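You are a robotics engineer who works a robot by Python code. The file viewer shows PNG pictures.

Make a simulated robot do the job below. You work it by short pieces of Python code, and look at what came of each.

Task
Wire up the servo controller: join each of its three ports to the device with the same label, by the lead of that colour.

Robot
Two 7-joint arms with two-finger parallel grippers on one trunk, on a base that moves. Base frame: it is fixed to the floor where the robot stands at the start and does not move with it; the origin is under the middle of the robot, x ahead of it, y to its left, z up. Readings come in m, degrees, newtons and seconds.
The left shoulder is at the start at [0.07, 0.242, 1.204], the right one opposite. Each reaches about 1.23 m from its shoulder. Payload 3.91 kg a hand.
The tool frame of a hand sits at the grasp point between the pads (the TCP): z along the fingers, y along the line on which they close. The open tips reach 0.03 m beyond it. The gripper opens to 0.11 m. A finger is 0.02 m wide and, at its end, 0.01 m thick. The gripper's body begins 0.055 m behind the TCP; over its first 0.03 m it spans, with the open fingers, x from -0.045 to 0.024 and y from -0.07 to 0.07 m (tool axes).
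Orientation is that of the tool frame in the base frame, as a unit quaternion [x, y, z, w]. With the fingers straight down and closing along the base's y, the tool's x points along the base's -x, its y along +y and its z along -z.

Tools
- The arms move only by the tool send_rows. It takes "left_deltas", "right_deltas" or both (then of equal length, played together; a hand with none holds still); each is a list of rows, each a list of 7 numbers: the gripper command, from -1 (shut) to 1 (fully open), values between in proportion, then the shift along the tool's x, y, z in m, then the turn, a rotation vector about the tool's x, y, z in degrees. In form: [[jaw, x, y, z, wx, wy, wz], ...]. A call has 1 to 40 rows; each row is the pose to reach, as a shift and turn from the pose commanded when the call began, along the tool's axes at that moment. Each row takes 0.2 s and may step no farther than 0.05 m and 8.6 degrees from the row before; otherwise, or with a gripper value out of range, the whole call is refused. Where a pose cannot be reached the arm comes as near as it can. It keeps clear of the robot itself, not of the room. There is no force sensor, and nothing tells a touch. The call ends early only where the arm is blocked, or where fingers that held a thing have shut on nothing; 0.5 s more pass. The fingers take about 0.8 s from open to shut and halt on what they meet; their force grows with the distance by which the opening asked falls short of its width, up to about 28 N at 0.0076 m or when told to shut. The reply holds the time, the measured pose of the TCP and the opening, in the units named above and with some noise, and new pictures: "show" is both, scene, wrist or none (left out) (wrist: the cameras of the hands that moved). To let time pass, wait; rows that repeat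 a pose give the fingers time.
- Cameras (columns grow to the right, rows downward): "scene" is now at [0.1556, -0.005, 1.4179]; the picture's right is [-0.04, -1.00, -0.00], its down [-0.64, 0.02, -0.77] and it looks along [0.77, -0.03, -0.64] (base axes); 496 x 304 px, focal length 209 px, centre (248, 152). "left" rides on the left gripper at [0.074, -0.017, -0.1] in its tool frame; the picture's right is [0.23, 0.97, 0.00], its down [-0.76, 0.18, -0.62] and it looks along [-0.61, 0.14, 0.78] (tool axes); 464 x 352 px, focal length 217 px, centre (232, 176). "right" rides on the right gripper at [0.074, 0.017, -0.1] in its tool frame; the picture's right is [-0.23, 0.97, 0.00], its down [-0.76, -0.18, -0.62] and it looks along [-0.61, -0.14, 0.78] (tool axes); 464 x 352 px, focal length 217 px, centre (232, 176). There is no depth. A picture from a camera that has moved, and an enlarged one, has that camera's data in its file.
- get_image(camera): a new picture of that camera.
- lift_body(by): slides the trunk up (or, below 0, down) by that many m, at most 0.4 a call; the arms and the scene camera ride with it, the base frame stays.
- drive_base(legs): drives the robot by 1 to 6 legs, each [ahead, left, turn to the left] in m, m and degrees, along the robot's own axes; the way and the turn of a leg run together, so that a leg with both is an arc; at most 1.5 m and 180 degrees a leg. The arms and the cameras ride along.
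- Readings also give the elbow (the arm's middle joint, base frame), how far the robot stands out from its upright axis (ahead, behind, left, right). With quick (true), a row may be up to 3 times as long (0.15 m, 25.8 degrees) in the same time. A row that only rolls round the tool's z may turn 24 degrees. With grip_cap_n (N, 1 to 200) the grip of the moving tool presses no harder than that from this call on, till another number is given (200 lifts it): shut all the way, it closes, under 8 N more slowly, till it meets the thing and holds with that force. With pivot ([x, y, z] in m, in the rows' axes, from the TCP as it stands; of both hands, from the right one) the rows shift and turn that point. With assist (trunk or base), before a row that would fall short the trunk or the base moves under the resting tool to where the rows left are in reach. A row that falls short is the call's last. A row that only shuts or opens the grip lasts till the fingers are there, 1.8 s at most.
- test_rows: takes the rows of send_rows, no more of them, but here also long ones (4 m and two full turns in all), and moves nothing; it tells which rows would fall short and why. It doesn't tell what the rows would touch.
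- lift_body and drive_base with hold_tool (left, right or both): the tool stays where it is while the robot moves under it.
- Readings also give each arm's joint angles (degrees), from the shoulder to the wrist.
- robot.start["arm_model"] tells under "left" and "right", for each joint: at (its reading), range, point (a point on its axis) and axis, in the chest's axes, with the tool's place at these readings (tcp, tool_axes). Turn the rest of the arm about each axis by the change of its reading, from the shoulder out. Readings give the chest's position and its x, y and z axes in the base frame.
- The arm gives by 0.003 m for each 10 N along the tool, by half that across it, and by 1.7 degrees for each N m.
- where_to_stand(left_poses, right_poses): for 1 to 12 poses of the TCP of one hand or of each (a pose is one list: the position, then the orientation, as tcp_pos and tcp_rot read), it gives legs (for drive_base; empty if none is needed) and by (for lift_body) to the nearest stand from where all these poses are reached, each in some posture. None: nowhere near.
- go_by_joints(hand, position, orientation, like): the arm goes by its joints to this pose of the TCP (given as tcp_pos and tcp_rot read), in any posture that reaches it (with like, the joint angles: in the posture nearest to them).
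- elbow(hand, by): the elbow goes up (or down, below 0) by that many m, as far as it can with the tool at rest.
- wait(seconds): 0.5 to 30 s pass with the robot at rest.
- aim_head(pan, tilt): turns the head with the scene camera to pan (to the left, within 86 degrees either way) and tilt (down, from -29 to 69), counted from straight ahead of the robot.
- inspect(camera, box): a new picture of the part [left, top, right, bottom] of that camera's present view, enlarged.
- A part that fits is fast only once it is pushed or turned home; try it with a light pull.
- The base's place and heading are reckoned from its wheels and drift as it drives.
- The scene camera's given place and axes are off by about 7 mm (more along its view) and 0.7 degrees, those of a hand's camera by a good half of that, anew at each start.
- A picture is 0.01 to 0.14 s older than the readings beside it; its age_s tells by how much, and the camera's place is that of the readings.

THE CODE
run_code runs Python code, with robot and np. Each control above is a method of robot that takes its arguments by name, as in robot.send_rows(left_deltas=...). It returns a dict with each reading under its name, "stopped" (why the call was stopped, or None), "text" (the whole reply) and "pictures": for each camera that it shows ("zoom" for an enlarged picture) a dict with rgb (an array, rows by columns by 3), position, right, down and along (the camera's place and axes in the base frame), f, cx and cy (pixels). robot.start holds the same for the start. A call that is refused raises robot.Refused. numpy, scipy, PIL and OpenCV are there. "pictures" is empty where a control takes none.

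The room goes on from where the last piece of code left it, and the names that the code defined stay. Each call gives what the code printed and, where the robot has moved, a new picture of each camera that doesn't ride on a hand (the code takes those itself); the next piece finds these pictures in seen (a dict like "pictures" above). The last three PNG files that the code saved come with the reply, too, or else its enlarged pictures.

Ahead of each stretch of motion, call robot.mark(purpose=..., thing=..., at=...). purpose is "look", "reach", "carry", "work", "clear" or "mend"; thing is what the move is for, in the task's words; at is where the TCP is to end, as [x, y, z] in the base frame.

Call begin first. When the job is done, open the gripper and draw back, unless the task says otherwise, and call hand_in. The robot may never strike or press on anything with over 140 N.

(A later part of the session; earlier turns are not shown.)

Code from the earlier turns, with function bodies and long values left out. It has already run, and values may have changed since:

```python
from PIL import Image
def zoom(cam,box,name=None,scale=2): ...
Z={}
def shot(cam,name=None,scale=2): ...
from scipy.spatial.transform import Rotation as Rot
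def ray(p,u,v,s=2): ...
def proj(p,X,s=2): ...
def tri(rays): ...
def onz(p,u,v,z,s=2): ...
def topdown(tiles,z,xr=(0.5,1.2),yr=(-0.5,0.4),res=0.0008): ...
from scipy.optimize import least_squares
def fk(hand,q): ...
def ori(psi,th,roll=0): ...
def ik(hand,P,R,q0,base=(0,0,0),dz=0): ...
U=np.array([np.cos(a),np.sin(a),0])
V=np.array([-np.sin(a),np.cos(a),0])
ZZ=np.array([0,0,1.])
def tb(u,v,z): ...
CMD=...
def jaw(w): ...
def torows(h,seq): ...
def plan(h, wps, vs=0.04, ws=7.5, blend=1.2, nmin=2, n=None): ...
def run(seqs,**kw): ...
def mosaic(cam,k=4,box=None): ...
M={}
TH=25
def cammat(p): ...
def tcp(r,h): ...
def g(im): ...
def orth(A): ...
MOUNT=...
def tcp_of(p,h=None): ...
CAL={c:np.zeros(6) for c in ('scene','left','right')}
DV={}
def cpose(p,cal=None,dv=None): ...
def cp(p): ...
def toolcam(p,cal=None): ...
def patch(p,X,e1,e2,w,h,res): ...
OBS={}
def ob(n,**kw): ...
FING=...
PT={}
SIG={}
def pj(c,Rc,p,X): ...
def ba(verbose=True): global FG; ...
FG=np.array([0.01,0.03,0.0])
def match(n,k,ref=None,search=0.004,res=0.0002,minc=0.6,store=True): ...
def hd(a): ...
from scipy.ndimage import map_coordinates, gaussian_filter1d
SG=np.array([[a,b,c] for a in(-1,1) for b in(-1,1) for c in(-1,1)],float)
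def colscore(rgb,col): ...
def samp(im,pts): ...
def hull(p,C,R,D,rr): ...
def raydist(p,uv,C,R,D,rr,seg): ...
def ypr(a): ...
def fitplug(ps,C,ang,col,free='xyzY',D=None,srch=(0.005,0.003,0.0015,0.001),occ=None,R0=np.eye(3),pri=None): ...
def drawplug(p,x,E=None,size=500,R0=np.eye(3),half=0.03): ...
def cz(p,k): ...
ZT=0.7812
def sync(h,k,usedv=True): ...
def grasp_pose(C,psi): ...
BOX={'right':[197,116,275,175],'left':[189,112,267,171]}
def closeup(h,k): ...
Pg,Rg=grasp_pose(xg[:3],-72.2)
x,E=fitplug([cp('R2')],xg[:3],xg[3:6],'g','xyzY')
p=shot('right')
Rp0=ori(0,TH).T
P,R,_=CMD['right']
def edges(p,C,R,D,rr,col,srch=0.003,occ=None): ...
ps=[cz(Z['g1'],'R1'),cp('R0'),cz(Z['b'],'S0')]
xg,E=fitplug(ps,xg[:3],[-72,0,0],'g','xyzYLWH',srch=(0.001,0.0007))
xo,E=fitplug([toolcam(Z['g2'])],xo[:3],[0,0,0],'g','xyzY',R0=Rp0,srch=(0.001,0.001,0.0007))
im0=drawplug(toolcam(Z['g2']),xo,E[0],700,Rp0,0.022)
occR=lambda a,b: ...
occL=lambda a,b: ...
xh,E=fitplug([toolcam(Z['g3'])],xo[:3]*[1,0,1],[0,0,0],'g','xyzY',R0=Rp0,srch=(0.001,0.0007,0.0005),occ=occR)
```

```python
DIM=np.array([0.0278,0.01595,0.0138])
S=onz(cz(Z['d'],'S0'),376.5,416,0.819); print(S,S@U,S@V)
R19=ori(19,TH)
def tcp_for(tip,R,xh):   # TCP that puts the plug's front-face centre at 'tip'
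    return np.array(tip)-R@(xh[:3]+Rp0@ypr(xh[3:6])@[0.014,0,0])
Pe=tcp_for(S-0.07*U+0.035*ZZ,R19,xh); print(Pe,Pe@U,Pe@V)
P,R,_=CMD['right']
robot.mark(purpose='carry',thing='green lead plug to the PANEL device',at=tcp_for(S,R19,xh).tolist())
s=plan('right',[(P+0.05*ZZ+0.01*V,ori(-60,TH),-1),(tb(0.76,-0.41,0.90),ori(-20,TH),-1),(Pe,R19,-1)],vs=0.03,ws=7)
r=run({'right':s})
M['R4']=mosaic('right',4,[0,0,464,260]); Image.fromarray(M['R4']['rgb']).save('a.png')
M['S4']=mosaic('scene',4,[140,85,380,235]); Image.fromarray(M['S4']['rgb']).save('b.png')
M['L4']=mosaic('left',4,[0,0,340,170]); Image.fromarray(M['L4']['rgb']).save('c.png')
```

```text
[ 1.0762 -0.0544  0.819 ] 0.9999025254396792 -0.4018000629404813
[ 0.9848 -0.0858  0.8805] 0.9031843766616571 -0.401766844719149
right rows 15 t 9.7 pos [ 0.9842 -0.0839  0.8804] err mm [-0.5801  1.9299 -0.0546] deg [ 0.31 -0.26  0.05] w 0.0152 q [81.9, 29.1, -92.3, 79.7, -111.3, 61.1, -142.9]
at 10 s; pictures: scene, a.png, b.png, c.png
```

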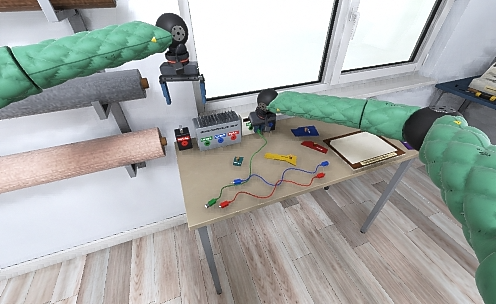

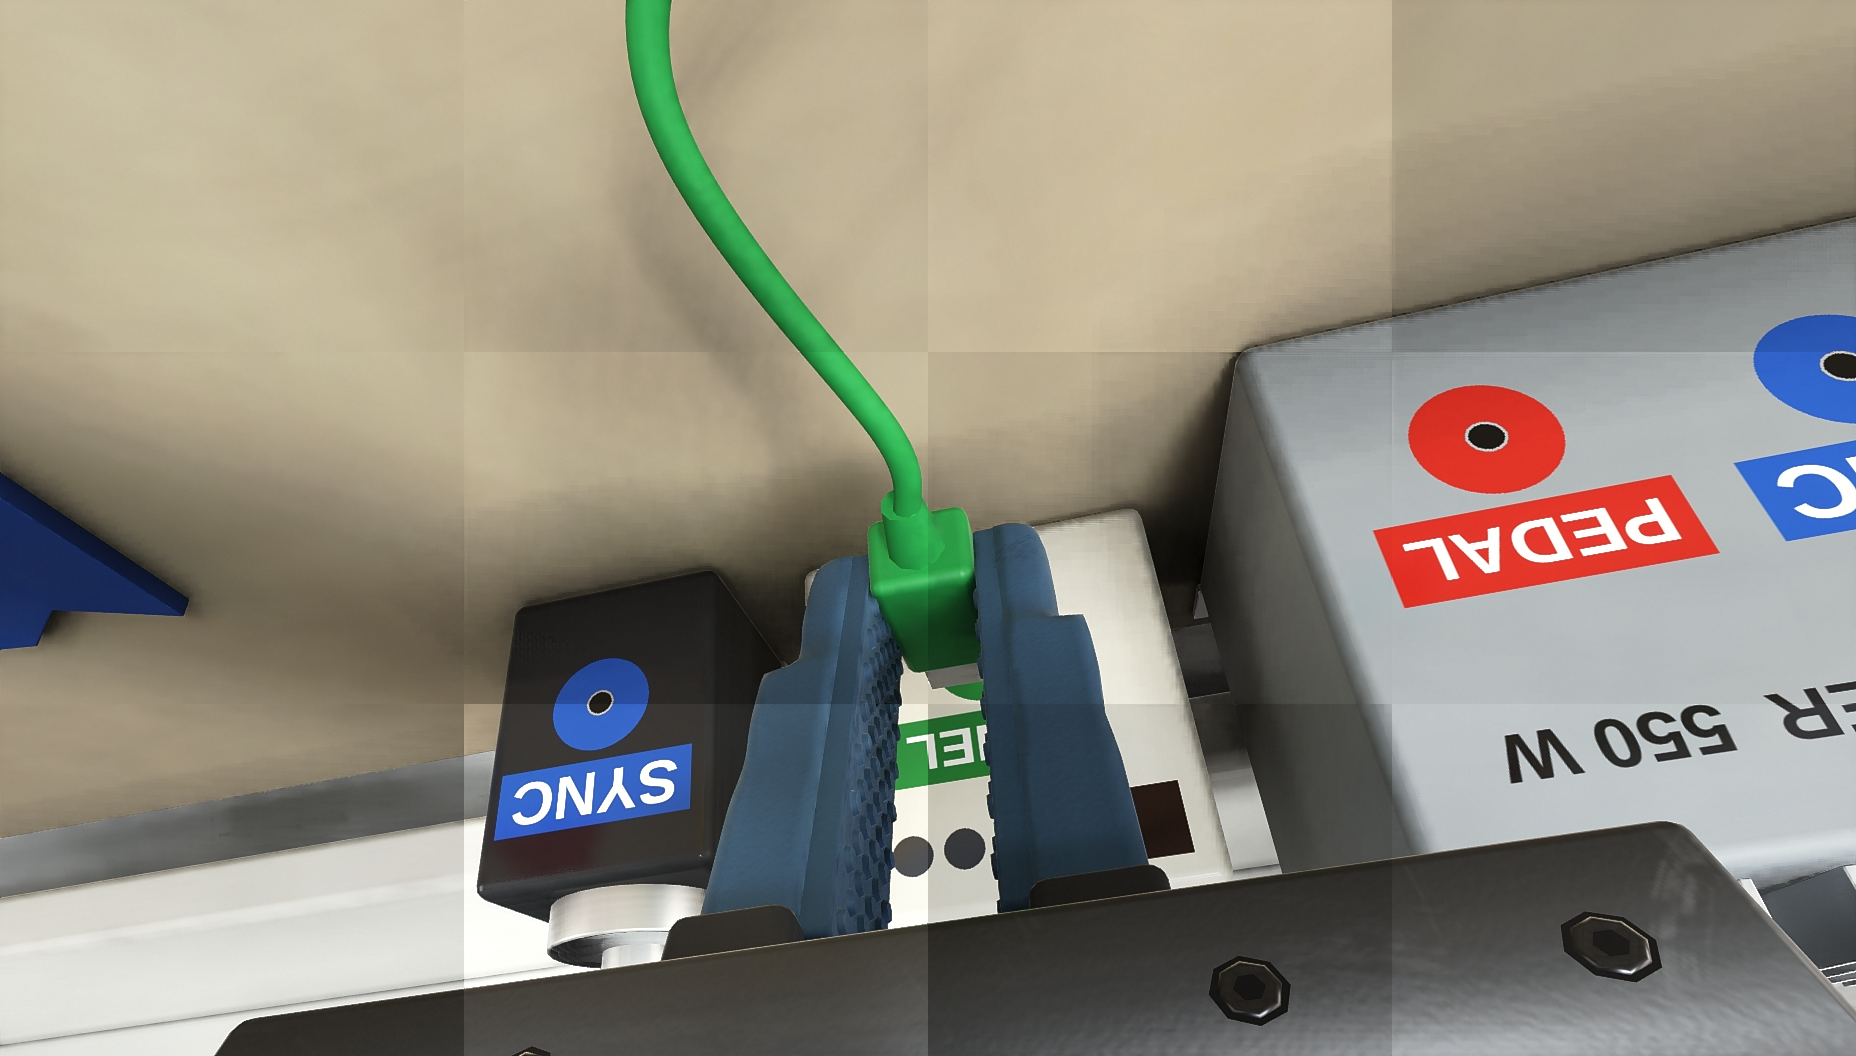

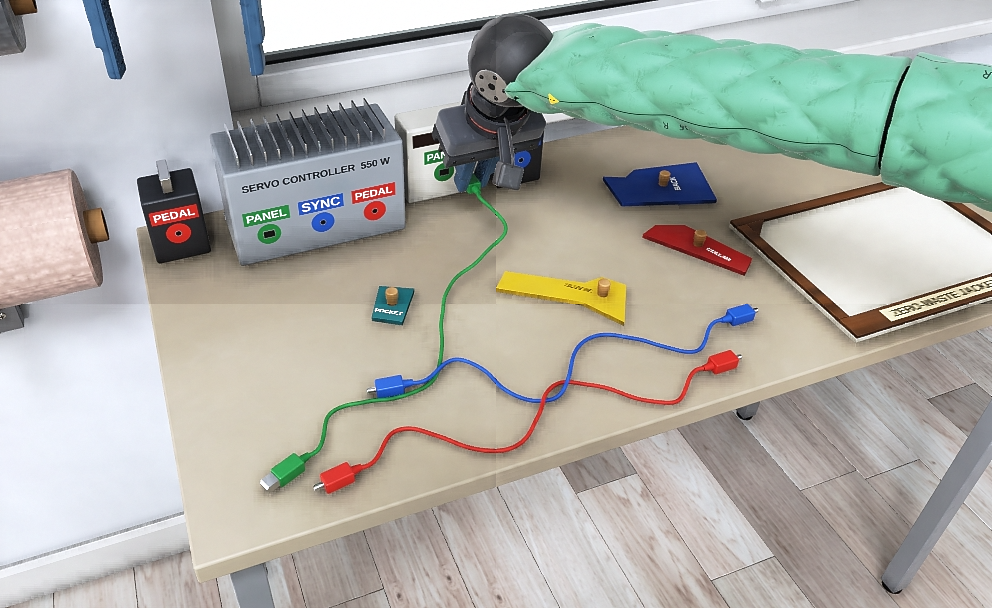

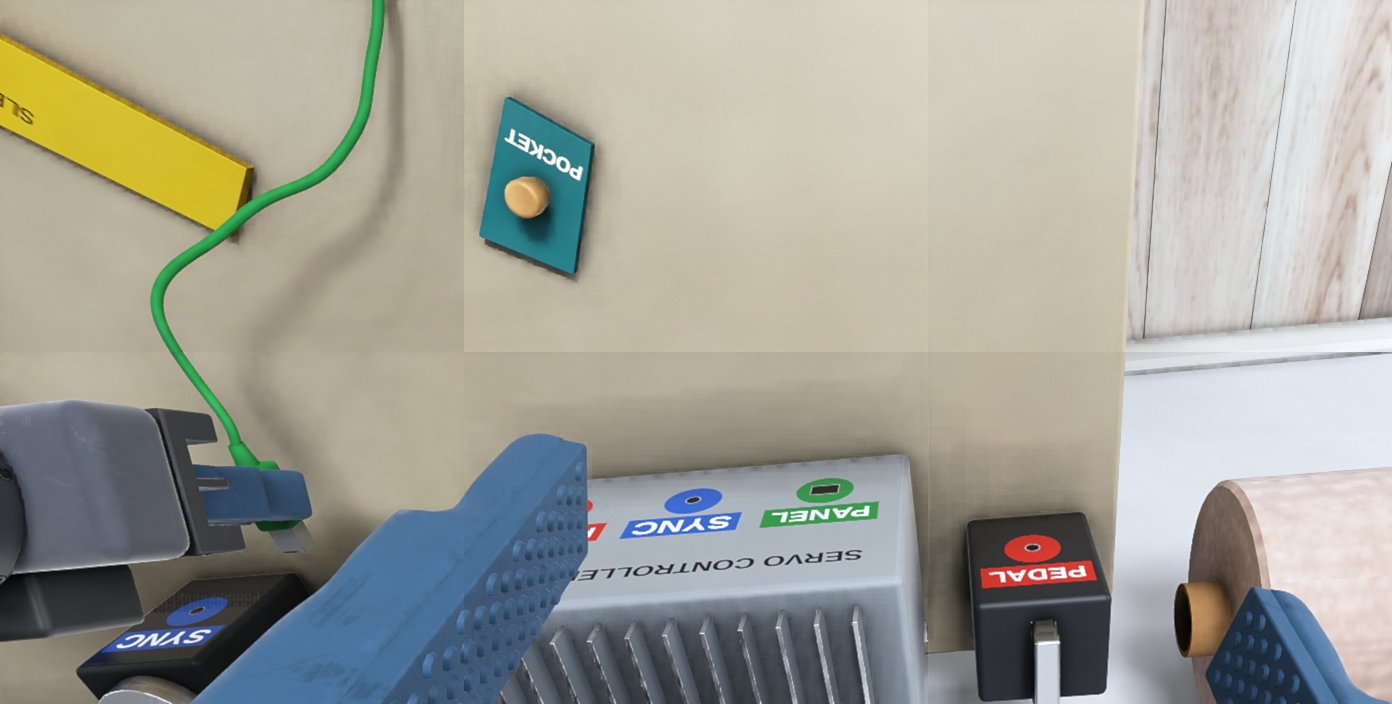

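```python
RING=0.0142
def ringfit(p,X,col,freeR=False,srch=0.004,mask=None,show=None):
    for sr in (srch,0.0012,0.0006):
        ang=np.radians(np.arange(0,360,3.)); dirs=np.outer(np.cos(ang),V)+np.outer(np.sin(ang),ZZ)
        rs=RING+np.arange(-sr-0.001,sr+0.001,0.00005); uv=proj(p,X+dirs[:,None]*rs[:,None],1)
        H,W=p['rgb'].shape[:2]; ok=((uv[...,0]>1)&(uv[...,0]<W-1)&(uv[...,1]>1)&(uv[...,1]<H-1)).all(1)
        pr=samp(p['rgb'],uv); s=colscore(pr,col)
        gs=-gaussian_filter1d(s,4,axis=1,order=1) if sr>0.001 else np.linalg.norm(gaussian_filter1d(pr,4,axis=1,order=1),axis=2)
        i=20+gs[:,20:-20].argmax(1); n_=np.arange(len(i))
        ok&=(s[n_,i-18]>0.1)&(s[n_,np.minimum(i+18,len(rs)-1)]<0.05)
        if mask is not None: ok&=~mask(uv[n_,i])
        q=np.c_[np.cos(ang),np.sin(ang)][ok]*rs[i][ok,None]
        if len(q)<12: return None
        so=least_squares(lambda y:(np.linalg.norm(q-y[:2],axis=1)-(y[2] if freeR else RING))*1e3,[0,0,RING],loss='cauchy',f_scale=0.15,x_scale=1e-3)
        X=X+so.x[0]*V+so.x[1]*ZZ
    return X,proj(p,X,1),int((abs(so.fun)<0.3).sum()),round(so.x[2]*1e3,2),round(float(np.median(abs(so.fun))),3)
SOCK=dict(dPED='r',cPAN='g',cSYN='b',cPED='r',dPAN='g',dSYN='b')
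PT['dPAN']=S
def addrings(k,names,freeR=False,**kw):
    for n in names:
        o=ringfit(cp(k),PT[n],SOCK[n],freeR,**kw)
        if o is None: print(k,n,'none'); continue
        OBS.setdefault(n,{})[k]=o[1]; print(k,n,'dv,dz mm',round((o[0]-PT[n])@V*1e3,2),round((o[0]-PT[n])[2]*1e3,2),o[2:])
for n in SOCK: OBS[n]={}; SIG[n]=0.3
addrings('S0',SOCK,True); addrings('S1',['dPED','cPAN','cSYN','cPED','dPAN']); addrings('S4',['dPED','cPAN','cSYN','cPED'])
for k in('L0','L1','L4'): addrings(k,['dPED','cPAN','cSYN','dSYN'])
addrings('R0',['cSYN','dSYN'],True); addrings('R4',['cSYN','cPED','dSYN'],True)
for k in('S4','L4'): print(match('POCKET',k))
ob('bcorner3',R4=(185,615)); OBS['bcorner'].pop('S0',None)
ob('ycorner',R2=(1263,596)); ob('ccorner',R2=(1724,713)); ob('bcorner2',R2=(1606,826))
ba()
tc=toolcam('R4')
for uv in [(243,1020),(1680,822)]:
    o,d=ray(tc,*uv,1); print('rail',o+d*(-0.055-o[2])/d[2])
for nm,k,uv in [('ctrl br','R4',(1237,352)),('ctrl r','R4',(1405,830)),('ctrl top','R4',(1800,850)),('ctrl bot','R4',(1800,230))]:
    o,d=ray(cp(k),*uv,1); X=o+d*((PT['cPED']-o)@U)/(d@U); print(nm,X@U,X@V,X[2])
```

```text
S0 dPED none
S0 cPAN dv,dz mm 0.14 1.31 (106, np.float64(14.03), 0.142)
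S0 cSYN none
S0 cPED none
S0 dPAN dv,dz mm 0.08 0.24 (94, np.float64(14.0), 0.153)
S0 dSYN none
S1 dPED none
S1 cPAN dv,dz mm 0.19 1.45 (107, np.float64(14.2), 0.113)
S1 cSYN none
S1 cPED none
S1 dPAN dv,dz mm -0.02 0.28 (101, np.float64(14.2), 0.135)
S4 dPED none
S4 cPAN dv,dz mm 0.1 1.35 (94, np.float64(14.2), 0.116)
S4 cSYN none
S4 cPED none
L0 dPED none
L0 cPAN dv,dz mm 0.42 1.41 (84, np.float64(14.2), 0.127)
L0 cSYN dv,dz mm 0.31 0.9 (70, np.float64(14.2), 0.129)
L0 dSYN dv,dz mm -0.34 -0.02 (30, np.float64(14.2), 0.137)
L1 dPED none
L1 cPAN dv,dz mm 0.39 1.37 (80, np.float64(14.2), 0.137)
L1 cSYN dv,dz mm 0.28 0.83 (70, np.float64(14.2), 0.138)
L1 dSYN dv,dz mm -0.46 -0.21 (31, np.float64(14.2), 0.126)
L4 dPED none
L4 cPAN dv,dz mm 1.39 4.56 (78, np.float64(14.2), 0.105)
L4 cSYN dv,dz mm 1.54 3.78 (74, np.float64(14.2), 0.109)
L4 dSYN dv,dz mm 1.29 2.12 (44, np.float64(14.2), 0.146)
R0 cSYN dv,dz mm 0.1 0.82 (113, np.float64(14.03), 0.087)
R0 dSYN none
R4 cSYN dv,dz mm 1.85 -0.05 (65, np.float64(13.94), 0.074)
R4 cPED dv,dz mm 1.85 -0.47 (120, np.float64(14.06), 0.091)
R4 dSYN dv,dz mm 0.79 -0.02 (120, np.float64(14.2), 0.11)
(array([ 0.12, -0.07]), 0.85)
(array([-0.78, -0.58]), 1.0)
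L0 dv [0.15 0.77 0.01] [ 0.014 -0.006 -0.009] {'cPAN': 0.1, 'cSYN': 0.0, 'dSYN': 0.1, 'POCKET': 0.2, 'bcorner3': 2.2}
L1 dv [ 0.09 -0.17  0.69] [-0.012 -0.01  -0.003] {'cPAN': 0.1, 'cSYN': 0.0, 'dSYN': 0.1, 'POCKET': 0.1}
L4 dv [-0.31 -0.47 -0.67] [-0.004  0.018  0.015] {'cPAN': 0.2, 'cSYN': 0.1, 'dSYN': 0.2, 'POCKET': 0.1}
R0 dv [-0.08  0.18  0.02] [-0.001  0.     0.01 ] {'cSYN': 0.1, 'POCKET': 0.0, 'SLEEVE': 0.1, 'COLLAR': 0.2, 'ycorner': 1.0, 'ccorner': 1.8, 'tray': 0.6, 'tray2': 0.7, 'bcorner': 1.1, 'bcorner2': 1.2, 'bcorner3': 1.0}
R1 dv [-0.13 -0.09 -0.62] [ 0.01   0.016 -0.004] {'SLEEVE': 0.0, 'COLLAR': 0.0, 'ycorner': 1.3, 'ccorner': 0.8, 'tray': 0.2, 'tray2': 0.8, 'bcorner': 0.4, 'bcorner2': 4.7}
R2 dv [0.08 0.12 0.41] [-0.009 -0.012  0.004] {'ycorner': 0.7, 'ccorner': 0.4, 'bcorner2': 2.8}
R4 dv [ 0.22 -0.23  0.11] [ 0.005 -0.001 -0.008] {'cSYN': 0.0, 'dSYN': 0.1, 'bcorner3': 1.6}
S0 dv [-0.04 -0.04  0.  ] [ 0.002  0.    -0.003] {'cPAN': 0.0, 'POCKET': 0.1, 'SLEEVE': 0.2, 'COLLAR': 0.3, 'ycorner': 3.0, 'ccorner': 0.7, 'tray': 0.8, 'tray2': 2.6, 'bcorner2': 2.1, 'bcorner3': 1.3, 'dPAN': 0.0}
S1 dv [ 0.03  0.01 -0.  ] [-0.002 -0.001  0.002] {'cPAN': 0.0, 'POCKET': 0.1, 'COLLAR': 0.1, 'dPAN': 0.0}
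S4 dv [ 0.    0.03 -0.  ] [ 0.001 -0.     0.001] {'cPAN': 0.0, 'POCKET': 0.0}
fing [[1.1, -0.1], [-1.4, 0.6], [0.5, -0.2], [0.3, -1.0], [-0.2, 0.3], [0.6, 0.1], [-0.8, 0.2], [0.0, -0.3], [0.5, -1.1], [-1.3, -0.0], [0.7, 1.8]]
scene [ 0.9  1.7 -1.5] [ 0.31 -0.01  0.75] +- [3.6 4.8 1.6] [0.29 0.21 0.12]
left [0.7 1.3 2.6] [ 0.16 -0.16  0.01] +- [0.3 0.5 0.7] [0.13 0.09 0.09]
right [-0.4 -3.1  4.5] [ 0.04 -0.19 -0.31] +- [0.2 0.4 0.7] [0.11 0.07 0.08]
FG [0.0094 0.0299 0.0006]
cPAN [0.9524 0.1599 0.82  ] uv 0.9526 -0.1589 +- [1.  0.5 1.8]
cSYN [0.9729 0.0977 0.8194] uv 0.9517 -0.2244 +- [0.7 0.4 0.9]
dSYN [ 1.0961 -0.1563  0.8207] uv 0.9855 -0.5046 +- [1.3 0.7 1.1]
POCKET [0.8464 0.0206 0.7858] uv 0.807 -0.2561 +- [0.6 0.5 0.9]
SLEEVE [ 0.8742 -0.1973  0.7874] uv 0.7624 -0.4711 +- [0.7 0.4 0.8]
COLLAR [ 0.9251 -0.3749  0.787 ] uv 0.7526 -0.6556 +- [0.7 0.6 0.8]
ycorner [ 0.815  -0.2362  0.7873] uv 0.6937 -0.4887 +- [0.7 0.9 0.9]
ccorner [ 0.9703 -0.2945  0.7874] uv 0.8216 -0.5944 +- [1.3 1.  0.9]
tray [ 0.7769 -0.4767  0.7887] uv 0.5794 -0.7037 +- [0.8 1.2 1.3]
tray2 [ 0.9891 -0.4094  0.7872] uv 0.802 -0.7091 +- [1.4 1.3 1.3]
bcorner [ 1.038  -0.2831  0.7867] uv 0.8893 -0.6056 +- [1.8 1.1 1.2]
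bcorner2 [ 1.04   -0.4086  0.7832] uv 0.8503 -0.7249 +- [1.6 1.3 1.2]
bcorner3 [ 1.102  -0.2706  0.786 ] uv 0.9538 -0.6146 +- [1.6 1.1 1.4]
dPAN [ 1.0374 -0.0516  0.8438] uv 0.9641 -0.3865 +- [259.1  13.7 168.2]
rail [ 0.0226 -0.0542 -0.055 ]
rail [ 0.0223  0.0549 -0.055 ]
ctrl br 0.9512854748664556 -0.32863899499150273 0.7810469115570791
ctrl r 0.9512854748664556 -0.32917007018742017 0.8961266432480349
ctrl top 0.9512854748664556 -0.2750725731828646 0.9081274483893432
ctrl bot 0.9512854748664556 -0.21415949005541476 0.78296260597227
at 10 s; pictures: none, as the robot has not moved
```

```python
RING=0.01403
def ringfit(p,X,col,freeR=False,srch=0.004,mask=None):
    X=np.array(X,float); pxs=np.linalg.norm(X-p['position'])/p['f']; m=int(max(0.0009,2.2*pxs)/0.00005)
    for sr in (srch,0.0012,0.0006):
        ang=np.radians(np.arange(0,360,3.)); dirs=np.outer(np.cos(ang),V)+np.outer(np.sin(ang),ZZ)
        rs=RING+np.arange(-sr-m*0.00005,sr+m*0.00005,0.00005); uv=proj(p,X+dirs[:,None]*rs[:,None],1)
        H,W=p['rgb'].shape[:2]; ok=((uv[...,0]>1)&(uv[...,0]<W-1)&(uv[...,1]>1)&(uv[...,1]<H-1)).all(1)
        pr=samp(p['rgb'],uv); s=colscore(pr,col)
        gs=-gaussian_filter1d(s,m/4,axis=1,order=1) if sr>0.001 else np.linalg.norm(gaussian_filter1d(pr,m/4,axis=1,order=1),axis=2)
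        i=m+gs[:,m:-m].argmax(1); n_=np.arange(len(i))
        ok&=(s[n_,i-m]>0.1)&(s[n_,i+m]<0.06)
        if mask is not None: ok&=~mask(uv[n_,i])
        q=np.c_[np.cos(ang),np.sin(ang)][ok]*rs[i][ok,None]
        if len(q)<12: return None
        so=least_squares(lambda y:(np.linalg.norm(q-y[:2],axis=1)-(y[2] if freeR else RING))*1e3,[0,0,RING],loss='cauchy',f_scale=0.15,x_scale=1e-3)
        X=X+so.x[0]*V+so.x[1]*ZZ
    return X,proj(p,X,1),int((abs(so.fun)<0.3).sum()),round(float(so.x[2])*1e3,2),round(float(np.median(abs(so.fun))),3)
import io,contextlib
def quiet(f,*a,**k):
    with contextlib.redirect_stdout(io.StringIO()): return f(*a,**k)
def ba(verbose=True,showv=None):
    global FG
    names=[n for n in OBS if len(OBS[n])>1]; views=sorted({k for n in names for k in OBS[n]}); cams=list(CAL)
    for n in names:
        if n not in PT: PT[n]=tri([ray(cp(k),*uv,1) for k,uv in OBS[n].items()])[0]
    x0=np.r_[np.concatenate([CAL[c] for c in cams]),FG,np.concatenate([DV.get(v,np.zeros(6)) for v in views]),np.concatenate([PT[n] for n in names])]
    CM={v:cammat(M[v]) for v in views}
    idx={v:[i for i,n in enumerate(names) if v in OBS[n]] for v in views}
    uvs={v:np.array([OBS[names[i]][v] for i in idx[v]]) for v in views}; sg={v:np.array([SIG.get(names[i],1.5) for i in idx[v]])[:,None] for v in views}
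    isk=[names.index(n) for n in SOCK]; ipc=[names.index(n) for n in('POCKET','SLEEVE','COLLAR')]; ic=[names.index(n) for n in('cPAN','cSYN','cPED')]
    def unpack(x): return dict(zip(cams,x[:18].reshape(3,6))),x[18:21],x[21:21+6*len(views)].reshape(-1,6),x[21+6*len(views):].reshape(-1,3)
    def f(x,rep=False):
        cal,fg,dv,X=unpack(x); res=[]
        RC={c:Rot.from_rotvec(cal[c][3:]).as_matrix() for c in cams}; RV=Rot.from_rotvec(dv[:,3:]).as_matrix()
        for j,v in enumerate(views):
            c,Rc=CM[v]; cm=M[v]['cam']
            e=pj(c+Rc@cal[cm][:3]+dv[j,:3],RV[j]@Rc@RC[cm],M[v],X[idx[v]])-uvs[v]; res.append((e/sg[v]).ravel())
            if rep and (showv is None or v in showv): print(v,'dv',(dv[j,:3]*1e3).round(2),np.degrees(dv[j,3:]).round(3),{names[i]:round(float(np.linalg.norm(ee)),1) for i,ee in zip(idx[v],e)})
        fe=[]
        for k,sx,sy,w,uv in FING:
            cm=M[k]['cam']; t,Rm=MOUNT[cm]
            fe.append(pj(t+Rm@cal[cm][:3],Rm@RC[cm],M[k],np.array([sx*fg[0],sy*(w/2+fg[2]),fg[1]]))-uv)
        res.append(np.ravel(fe)/2)
        for c in cams:
            s=(0.007,0.012) if c=='scene' else (0.004,0.007); res+= [cal[c][:3]/s[0],cal[c][3:]/s[1]]
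        res+=[(fg-[0.01,0.03,0])/[0.001,0.0005,0.001],dv[:,:3].ravel()/0.0008,dv[:,3:].ravel()/0.0007]
        res+=[(X[isk,2]-X[isk,2].mean())/0.0002,(X[ipc,2]-X[ipc,2].mean())/0.0002,(X[ic[0]]+X[ic[2]]-2*X[ic[1]])/0.0001]
        return np.concatenate(res)
    s=least_squares(f,x0,x_scale=1e-3,loss='soft_l1',f_scale=2,max_nfev=25)
    cal,FG,dv,X=unpack(s.x); CAL.update(cal); DV.update(dict(zip(views,dv))); PT.update(dict(zip(names,X)))
    if verbose:
        f(s.x,True); sd=np.sqrt(np.diag(np.linalg.inv(s.jac.T@s.jac))); sc,_,_,sX=unpack(sd)
        for c in cams: print(c,(CAL[c][:3]*1e3).round(1),np.degrees(CAL[c][3:]).round(2),'+-',(sc[c][:3]*1e3).round(1),np.degrees(sc[c][3:]).round(2))
        for n,x,sx in zip(names,X,sX):
            if n in SOCK or n=='POCKET': print(n,x,'uv',round(x@U,4),round(x@V,4),'+-',(sx*1e3).round(1))
        d=PT['cPAN']-PT['cPED']; print('face heading',np.degrees(np.arctan2(d[1],d[0]))-90)
PT['dPAN']=S.copy(); OBS['bcorner2'].pop('R2')
quiet(addrings,'S0',SOCK); quiet(addrings,'S1',['dPED','cPAN','cSYN','cPED','dPAN']); quiet(addrings,'S4',['dPED','cPAN','cSYN','cPED'])
for k in('L0','L1','L4'): quiet(addrings,k,['dPED','cPAN','cSYN','dSYN'])
addrings('R0',['cSYN','dSYN']); addrings('R4',['cSYN','cPED','dSYN'],True)
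ba()
Z['g4']=closeup('right','R4')
xh,E=fitplug([toolcam(Z['g4'])],xh[:3],[0,0,0],'g','xyzY',R0=Rp0,srch=(0.001,0.0007,0.0005),occ=occR)
sync('right','R4')
assert abs(PT['dPAN']@U-0.998)<0.005
Pe=tcp_for(PT['dPAN']-0.03*U,R19,xh)
r=run({'right':plan('right',[(Pe-0.012*U+0.003*ZZ,R19,-1),(Pe,R19,-1)],vs=0.018)})
def views(i,h='right'):
    H=h[0].upper(); M[H+str(i)]=mosaic(h,4,[0,0,464,260]); Image.fromarray(M[H+str(i)]['rgb']).resize((1392,792),Image.LANCZOS).save('a.png')
    M['S'+str(i)]=mosaic('scene',4,[140,85,380,235]); Image.fromarray(M['S'+str(i)]['rgb']).save('b.png')
views(5)
Z['t5']=zoom('right',[200,145,278,204],'c.png')
```

```text
R0 cSYN dv,dz mm -0.05 0.07 (118, 14.03, 0.082)
R0 dSYN dv,dz mm -0.87 -0.66 (93, 14.03, 0.093)
R4 cSYN dv,dz mm 0.04 0.02 (65, 13.92, 0.071)
R4 cPED dv,dz mm 1.37 -0.28 (120, 14.05, 0.084)
R4 dSYN dv,dz mm 0.01 -0.01 (120, 14.08, 0.107)
L0 dv [0.24 0.66 0.08] [ 0.023 -0.005 -0.018] {'dPED': 0.1, 'cPAN': 0.1, 'cSYN': 0.2, 'dSYN': 0.1, 'POCKET': 0.2, 'bcorner3': 2.0}
L1 dv [ 0.18 -0.26  0.83] [-0.005 -0.004 -0.004] {'dPED': 0.1, 'cPAN': 0.1, 'cSYN': 0.1, 'dSYN': 0.0, 'POCKET': 0.2}
L4 dv [-0.33 -0.45 -0.73] [-0.022  0.01   0.024] {'dPED': 0.2, 'cPAN': 0.1, 'cSYN': 0.2, 'dSYN': 0.1, 'POCKET': 0.1}
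R0 dv [-0.08  0.25 -0.09] [-0.021 -0.007  0.049] {'cSYN': 0.2, 'dSYN': 0.1, 'POCKET': 0.1, 'SLEEVE': 0.2, 'COLLAR': 0.1, 'ycorner': 0.7, 'ccorner': 1.9, 'tray': 0.7, 'tray2': 0.5, 'bcorner': 1.5, 'bcorner2': 2.5, 'bcorner3': 0.2}
R1 dv [-0.26  0.18 -0.86] [ 0.009  0.017 -0.008] {'SLEEVE': 0.1, 'COLLAR': 0.0, 'ycorner': 1.1, 'ccorner': 1.3, 'tray': 0.1, 'tray2': 0.6, 'bcorner': 0.5, 'bcorner2': 0.7}
R2 dv [ 0.09  0.25 -0.12] [ 0.    -0.003 -0.   ] {'ycorner': 0.5, 'ccorner': 0.5}
R4 dv [ 0.2  -0.64  1.01] [ 0.055  0.013 -0.028] {'cSYN': 0.1, 'cPED': 0.1, 'dSYN': 0.1, 'bcorner3': 1.2}
S0 dv [-0.07 -0.05 -0.05] [ 0.002 -0.005 -0.001] {'dPED': 0.2, 'cPAN': 0.1, 'cSYN': 0.1, 'cPED': 0.1, 'dSYN': 0.5, 'POCKET': 0.2, 'SLEEVE': 0.3, 'COLLAR': 0.2, 'ycorner': 3.4, 'ccorner': 0.6, 'tray': 1.1, 'tray2': 2.6, 'bcorner2': 1.3, 'bcorner3': 0.9, 'dPAN': 0.0}
S1 dv [0.   0.02 0.03] [-0.003  0.001 -0.   ] {'dPED': 0.1, 'cPAN': 0.2, 'cSYN': 0.1, 'cPED': 0.1, 'POCKET': 0.2, 'COLLAR': 0.1, 'dPAN': 0.0}
S4 dv [ 0.03  0.03 -0.03] [ 0.002  0.002 -0.   ] {'dPED': 0.1, 'cPAN': 0.1, 'cSYN': 0.1, 'cPED': 0.1, 'POCKET': 0.2}
scene [-0.3  4.2  0.1] [0.5  0.04 0.85] +- [2.4 2.9 1.4] [0.17 0.14 0.07]
left [0.8 1.4 1.9] [ 0.11 -0.19  0.03] +- [0.3 0.5 0.8] [0.15 0.09 0.08]
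right [-0.5 -2.8  3.7] [ 0.06 -0.16 -0.17] +- [0.2 0.4 0.7] [0.09 0.08 0.06]
dPED [0.9597 0.2662 0.8212] uv 0.9941 -0.0607 +- [0.9 0.7 1. ]
cPAN [0.9524 0.1595 0.8213] uv 0.9525 -0.1592 +- [0.7 0.5 1. ]
cSYN [0.9725 0.0976 0.8213] uv 0.9512 -0.2243 +- [0.7 0.5 1. ]
cPED [0.9925 0.0357 0.8213] uv 0.95 -0.2894 +- [0.7 0.5 1. ]
dSYN [ 1.096  -0.157   0.8214] uv 0.9852 -0.5053 +- [0.9 0.6 1. ]
POCKET [0.8461 0.0208 0.7874] uv 0.8068 -0.2558 +- [0.6 0.5 0.9]
dPAN [ 1.0745 -0.0537  0.8213] uv 0.9985 -0.4005 +- [1.2 0.6 1. ]
face heading 17.916157832679303
fit g [ 0.0002 -0.0001  0.0284] [-0.12  0.    0.  ] [27.8  15.95 13.8 ] n [128] med px 0.39
sync right [-1.58  1.45  1.9 ] [ 0.21 -0.11 -0.17]
right rows 5 t 11.9 pos [ 1.0219 -0.0722  0.8451] err mm [ 0.2607 -0.4593 -2.0211] deg [ 0.19 -0.05  0.39] w 0.0152 q [80.0, 24.5, -92.3, 70.5, -110.1, 58.4, -147.9]
at 12 s; pictures: scene, a.png, b.png, c.png
```

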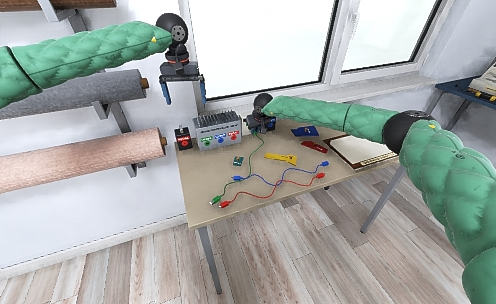

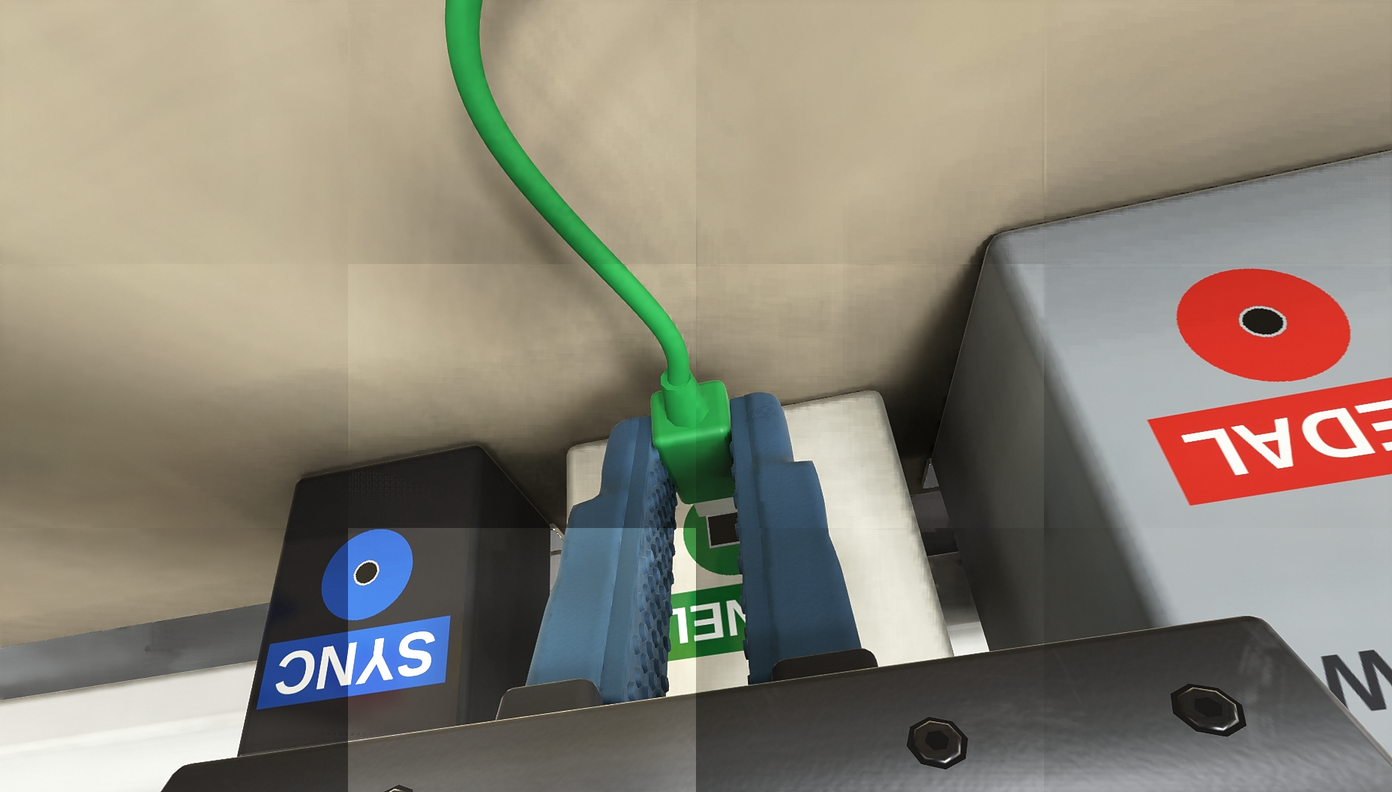

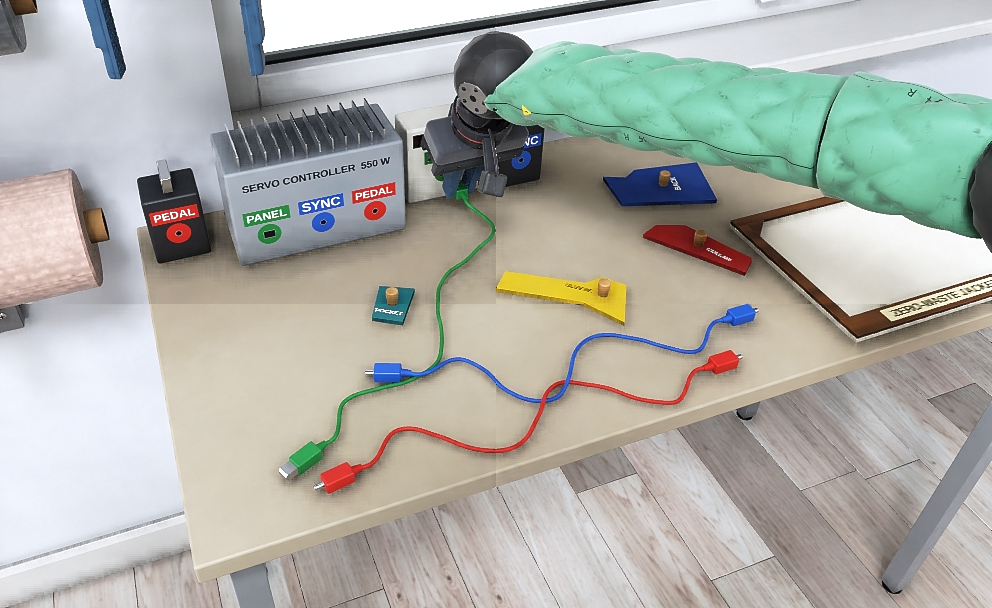

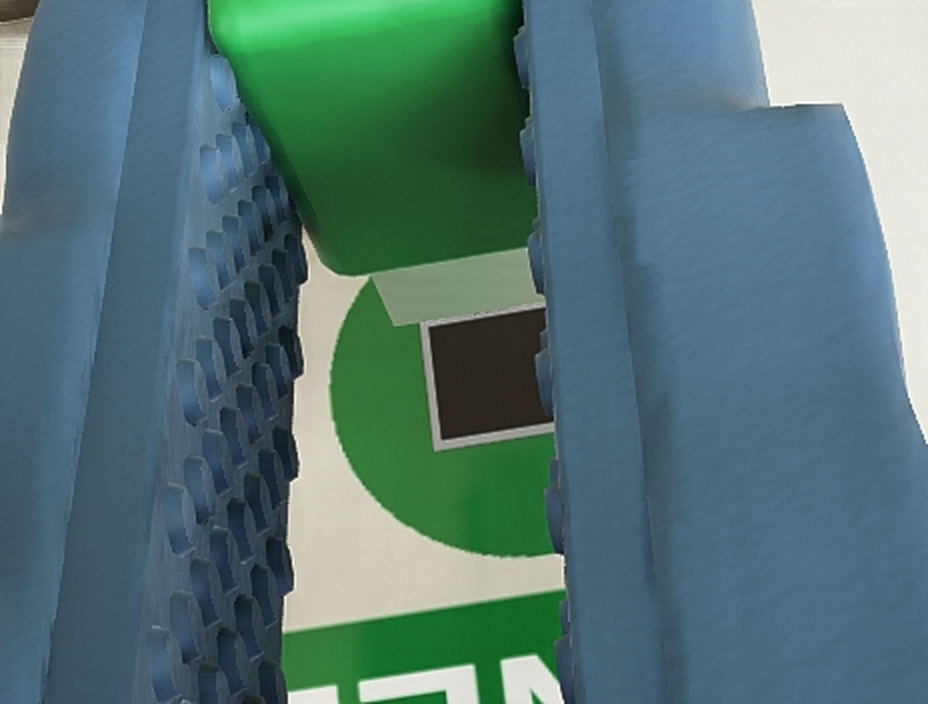

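```python
PSI=18.0; U=hd(PSI); V=hd(PSI+90); RI=ori(PSI,TH)
addrings('R5',['cPED','dSYN','dPAN'],True); quiet(addrings,'R5',['cPED','dSYN','dPAN']); quiet(addrings,'R4',['cSYN','cPED','dSYN'])
ba(showv=['R4','R5'])
def truetcp(k):
    P,R=tcp_of(M[k]); dv=DV.get(k,np.zeros(6)); c=M[k]['position']; Rv=Rot.from_rotvec(dv[3:]).as_matrix()
    return c+dv[:3]+Rv@(P-c),Rv@R
def uvz(d): return (np.array([d@U,d@V,d[2]])*1e3).round(2)
Z['g5']=closeup('right','R5')
xh,E=fitplug([toolcam(Z['g5'])],xh[:3],[0,0,0],'g','xyzY',R0=Rp0,srch=(0.001,0.0007,0.0005),occ=occR)
fitplug([toolcam(Z['g2'])],xo[:3],[0,0,0],'g','xyzY',R0=Rp0,srch=(0.001,0.001,0.0007))
fitplug([toolcam(Z['g3'])],xh[:3],[0,0,0],'g','xyzY',R0=Rp0,srch=(0.001,0.0007,0.0005),occ=occR)
ps=[cz(Z['g1'],'R1'),cp('R0'),cz(Z['b'],'S0')]
xg,_=fitplug(ps,xg[:3],[-72,0,0],'g','xyzYLWH',srch=(0.001,0.0007))
P,R=truetcp('R2'); print('multi-view in tool',R.T@(xg[:3]-P))
P,R=truetcp('R5'); front=P+R@(xh[:3]+Rp0@[0.014,0,0])
print('socket-front',uvz(PT['dPAN']-front),'plug ypr',Rot.from_matrix(R@Rp0).as_euler('ZYX',degrees=True))
p=cz(Z['t5'],'R5'); o=ringfit(p,PT['dPAN'],'g',True); print(uvz(o[0]-front),o[2:])
def onface(p,u,v,X,s=2):
    o,d=ray(p,u,v,s); return o+d*((X-o)@U)/(d@U)
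for uv in [(443,440),(427,326),(436,451)]: print('hole corner',uvz(onface(p,*uv,PT['dPAN'])-PT['dPAN']))
for uv in [(394,326),(370,276)]: print('tongue',uvz(onz(p,*uv,front[2]+0.004)-front))
for uv in [(450,618),(588,592)]:
    d=onz(ps[0],*uv,xg[2]+0.004)-xg[:3]; print('tongue R1',(ypr(xg[3:6]).T@d*1e3).round(2))
Image.fromarray(drawplug(toolcam(Z['g5']),xh,E[0],700,Rp0,0.022)).save('a.png')
```

```text
R5 cPED dv,dz mm -0.76 -0.27 (120, 13.93, 0.003)
R5 dSYN dv,dz mm 1.22 -0.78 (120, 13.94, 0.039)
R5 dPAN dv,dz mm 0.39 -1.08 (45, 14.23, 0.012)
R4 dv [ 0.64 -0.43  0.52] [ 0.075  0.019 -0.029] {'cSYN': 0.1, 'cPED': 0.2, 'dSYN': 0.2, 'bcorner3': 1.4}
R5 dv [-0.62 -0.39  0.72] [-0.021 -0.016  0.01 ] {'cPED': 0.1, 'dSYN': 0.1, 'dPAN': 0.1}
scene [-0.5  2.8 -0.7] [0.41 0.05 0.83] +- [2.4 2.5 1.3] [0.14 0.13 0.07]
left [0.6 1.3 1.8] [ 0.09 -0.14  0.02] +- [0.3 0.5 0.7] [0.14 0.09 0.08]
right [-0.5 -2.8  3.5] [ 0.06 -0.16 -0.22] +- [0.2 0.4 0.7] [0.08 0.08 0.06]
dPED [0.96   0.2668 0.8207] uv 0.9954 -0.0429 +- [0.8 0.6 0.8]
cPAN [0.9527 0.1599 0.8208] uv 0.9555 -0.1424 +- [0.7 0.5 0.8]
cSYN [0.9728 0.0979 0.8208] uv 0.9554 -0.2075 +- [0.6 0.4 0.8]
cPED [0.9928 0.0359 0.8208] uv 0.9553 -0.2726 +- [0.7 0.4 0.8]
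dSYN [ 1.0966 -0.1569  0.8208] uv 0.9945 -0.4881 +- [0.8 0.5 0.8]
POCKET [0.8464 0.021  0.787 ] uv 0.8114 -0.2416 +- [0.6 0.4 0.8]
dPAN [ 1.0746 -0.0537  0.8207] uv 1.0054 -0.3831 +- [0.9 0.5 0.8]
face heading 17.89662728332921
fit g [ 0.0002 -0.0001  0.0284] [-0.03  0.    0.  ] [27.8  15.95 13.8 ] n [126] med px 0.39
fit g [0.0008 0.0015 0.0283] [0.23 0.   0.  ] [27.8  15.95 13.8 ] n [208] med px 0.22
fit g [0.0007 0.0001 0.0275] [0.21 0.   0.  ] [27.8  15.95 13.8 ] n [127] med px 0.49
fit g [ 0.7554 -0.2304  0.7878] [-72.46   0.     0.  ] [27.61 15.89 13.8 ] n [179, 66, 50] med px 0.33
multi-view in tool [0.0019 0.0008 0.028 ]
socket-front [30.2   0.78 -0.73] plug ypr [19.3726 -0.1609  0.146 ]
[30.2   0.93 -0.84] (45, 14.29, 0.018)
hole corner [-0.   -6.39  4.27]
hole corner [-0.   -6.58 -4.94]
hole corner [-0.   -6.98  5.02]
tongue [11.1  -5.71  4.  ]
tongue [ 4.07 -5.94  4.  ]
tongue R1 [24.74 -5.97  4.  ]
tongue R1 [24.8   5.84  4.  ]
at 12 s; pictures: a.png
```

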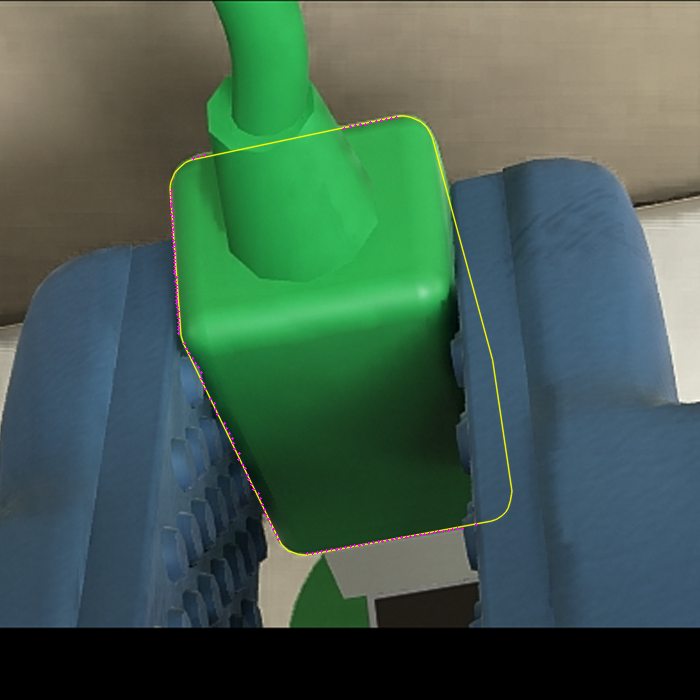

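```python
xh[:3]=[0.0004,-0.0001,0.0281]
def locate(k,names,prior=None):
    # pose of one hand view from the socket rings in it
    if prior is not None: DV[k]=DV[prior].copy()
    quiet(addrings,k,names); names=[n for n in names if k in OBS[n]]
    def f(d):
        c,Rc=cpose(M[k],dv=d)
        return np.r_[np.concatenate([(pj(c,Rc,M[k],PT[n])-OBS[n][k])/0.5 for n in names]),d[:3]/0.0008,d[3:]/0.0007]
    s=least_squares(f,np.zeros(6),x_scale=1e-3); DV[k]=s.x
    print('locate',k,names,(s.x[:3]*1e3).round(2),np.degrees(s.x[3:]).round(3),'res',(s.fun[:-6]*.5).round(1))
def offset(k,n,xh):
    P,R=truetcp(k); Rp=R@Rp0@ypr(xh[3:6]); d=PT[n]-(P+R@xh[:3]+Rp@[0.014,0,0])
    print('socket-front',uvz(d),'plug ypr',Rot.from_matrix(Rp).as_euler('ZYX',degrees=True).round(2)); return d
sync('right','R5')
Pe=tcp_for(PT['dPAN']-0.0145*U,RI,xh)
r=run({'right':plan('right',[(Pe,RI,-1)],n=3)})
views(6); locate('R6',['cPED','dSYN','dPAN']); offset('R6','dPAN',xh)
Z['t6']=zoom('right',[200,135,278,194],'c.png')
```

```text
sync right [ 0.05 -0.58  0.03] [ 0.19 -0.1   0.37]
right rows 3 t 12.9 pos [ 1.0362 -0.0649  0.8462] err mm [-0.3349  1.0271 -0.1304] deg [0.21 0.   0.2 ] w 0.0152 q [80.0, 22.5, -92.2, 67.2, -109.7, 58.5, -148.0]
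locate R6 ['cPED', 'dSYN', 'dPAN'] [-1.96 -1.23  1.1 ] [-0.041 -0.021  0.006] res [-0.1 -0.2 -0.3  0.3  0.4  0. ]
socket-front [14.61 -0.67 -0.63] plug ypr [18.15 -0.06  0.14]
at 13 s; pictures: scene, a.png, b.png, c.png
```

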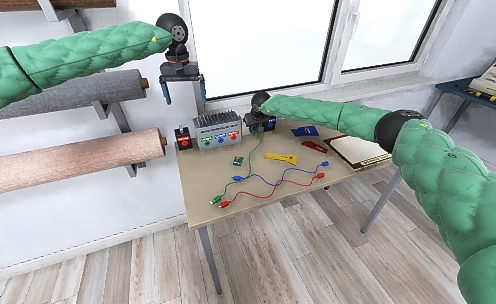

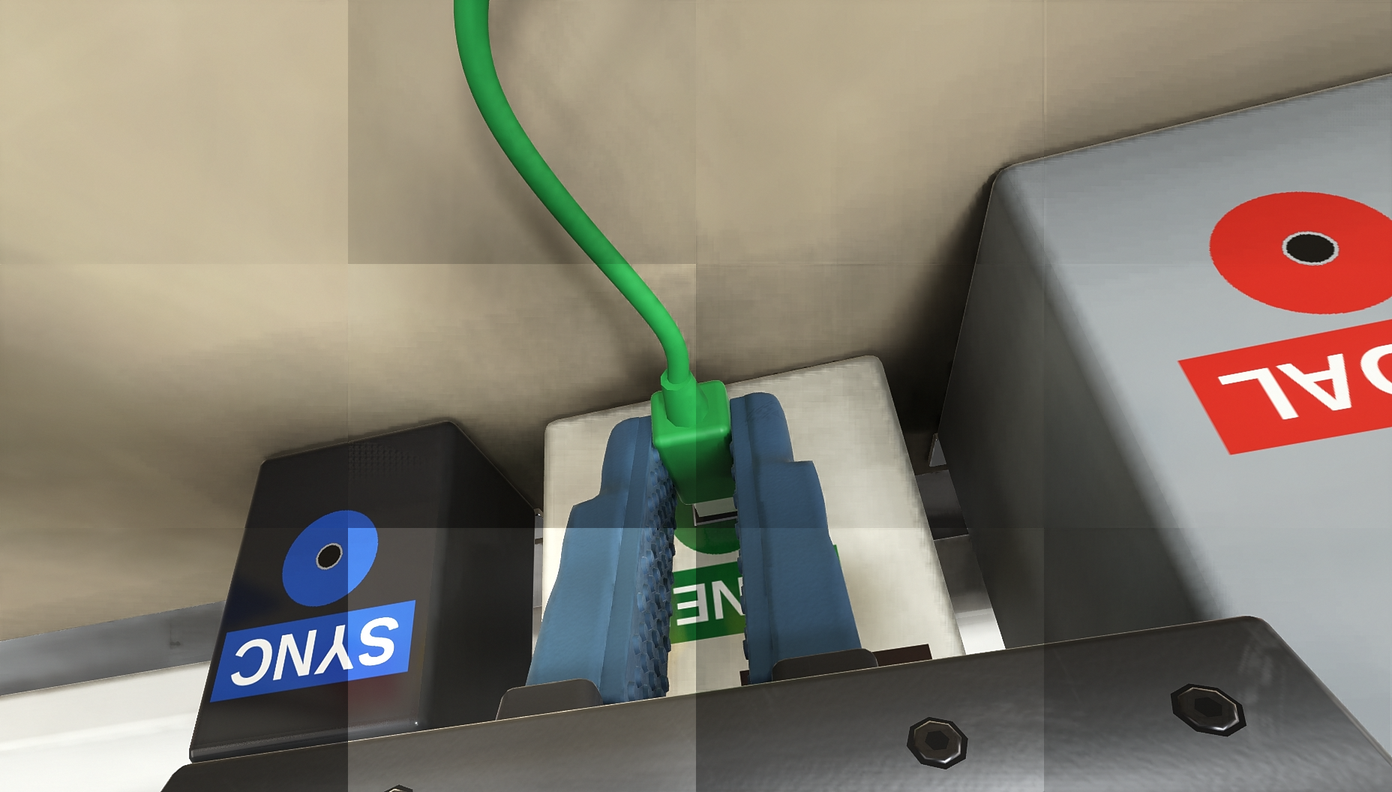

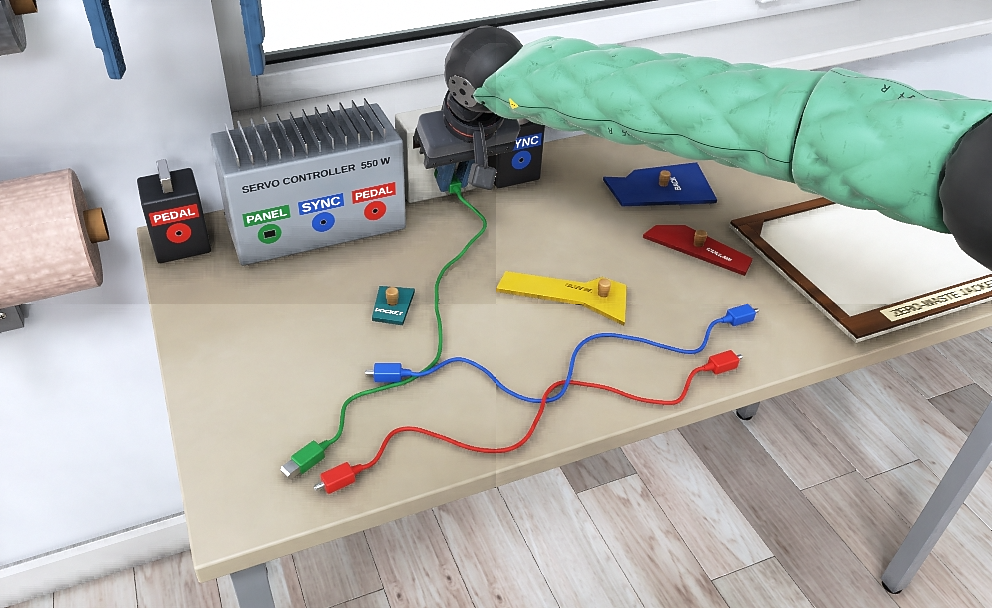

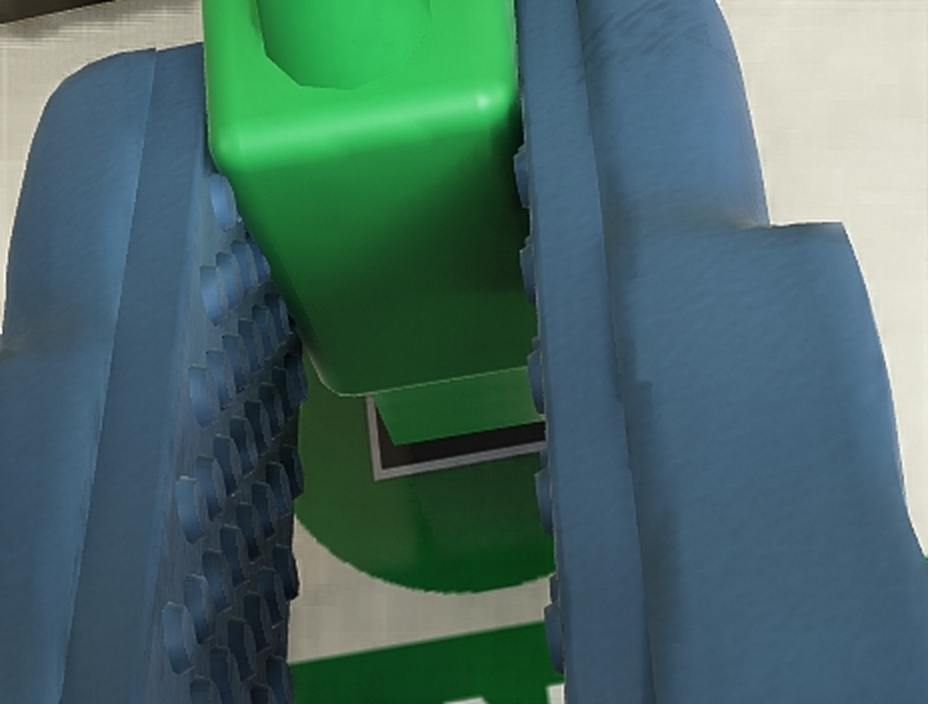

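```python
d=offset('R6','dPAN',xh)
def press_rows(h,d,over=0.003):
    P,R,j=CMD[h]; du=d@U; lat=d-du*U
    return [(P+lat+U*a,R,j) for a in (0.001,0.004,du*0.55,du*0.85,du+over*0.5,du+over)]
s=press_rows('right',d)
robot.mark(purpose='work',thing='green lead plug into the PANEL device',at=s[-1][0].tolist())
r=run({'right':s})
views(7); locate('R7',['cPED','dSYN','dPAN'],'R6')
Z['g7']=closeup('right','R7')
x7,E=fitplug([toolcam(Z['g7'])],xh[:3],[0,0,0],'g','xyzY',R0=Rp0,srch=(0.001,0.0007,0.0005),occ=occR)
offset('R7','dPAN',xh); offset('R7','dPAN',x7)
Z['t7']=zoom('right',[197,124,275,183],'c.png')
```

```text
socket-front [14.61 -0.67 -0.63] plug ypr [18.15 -0.06  0.14]
right rows 6 t 14.5 pos [ 1.0513 -0.0613  0.8461] err mm [-2.1876 -0.1744  0.4029] deg [-0.16  0.53 -0.1 ] w 0.0152 q [80.0, 20.5, -91.9, 63.2, -108.4, 58.7, -150.3]
locate R7 ['cPED', 'dSYN', 'dPAN'] [-1.19 -0.59  0.29] [ 0.118  0.094 -0.142] res [ 0.5  1.2 -0.5 -0.6 -0.2 -1.4]
fit g [0.0008 0.0002 0.0272] [-0.26  0.    0.  ] [27.8  15.95 13.8 ] n [126] med px 0.39
socket-front [ 0.63 -0.02 -0.38] plug ypr [17.83  0.52  0.12]
socket-front [ 1.42 -0.21 -1.04] plug ypr [17.6   0.52  0.12]
at 14 s; pictures: scene, a.png, b.png, c.png
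```

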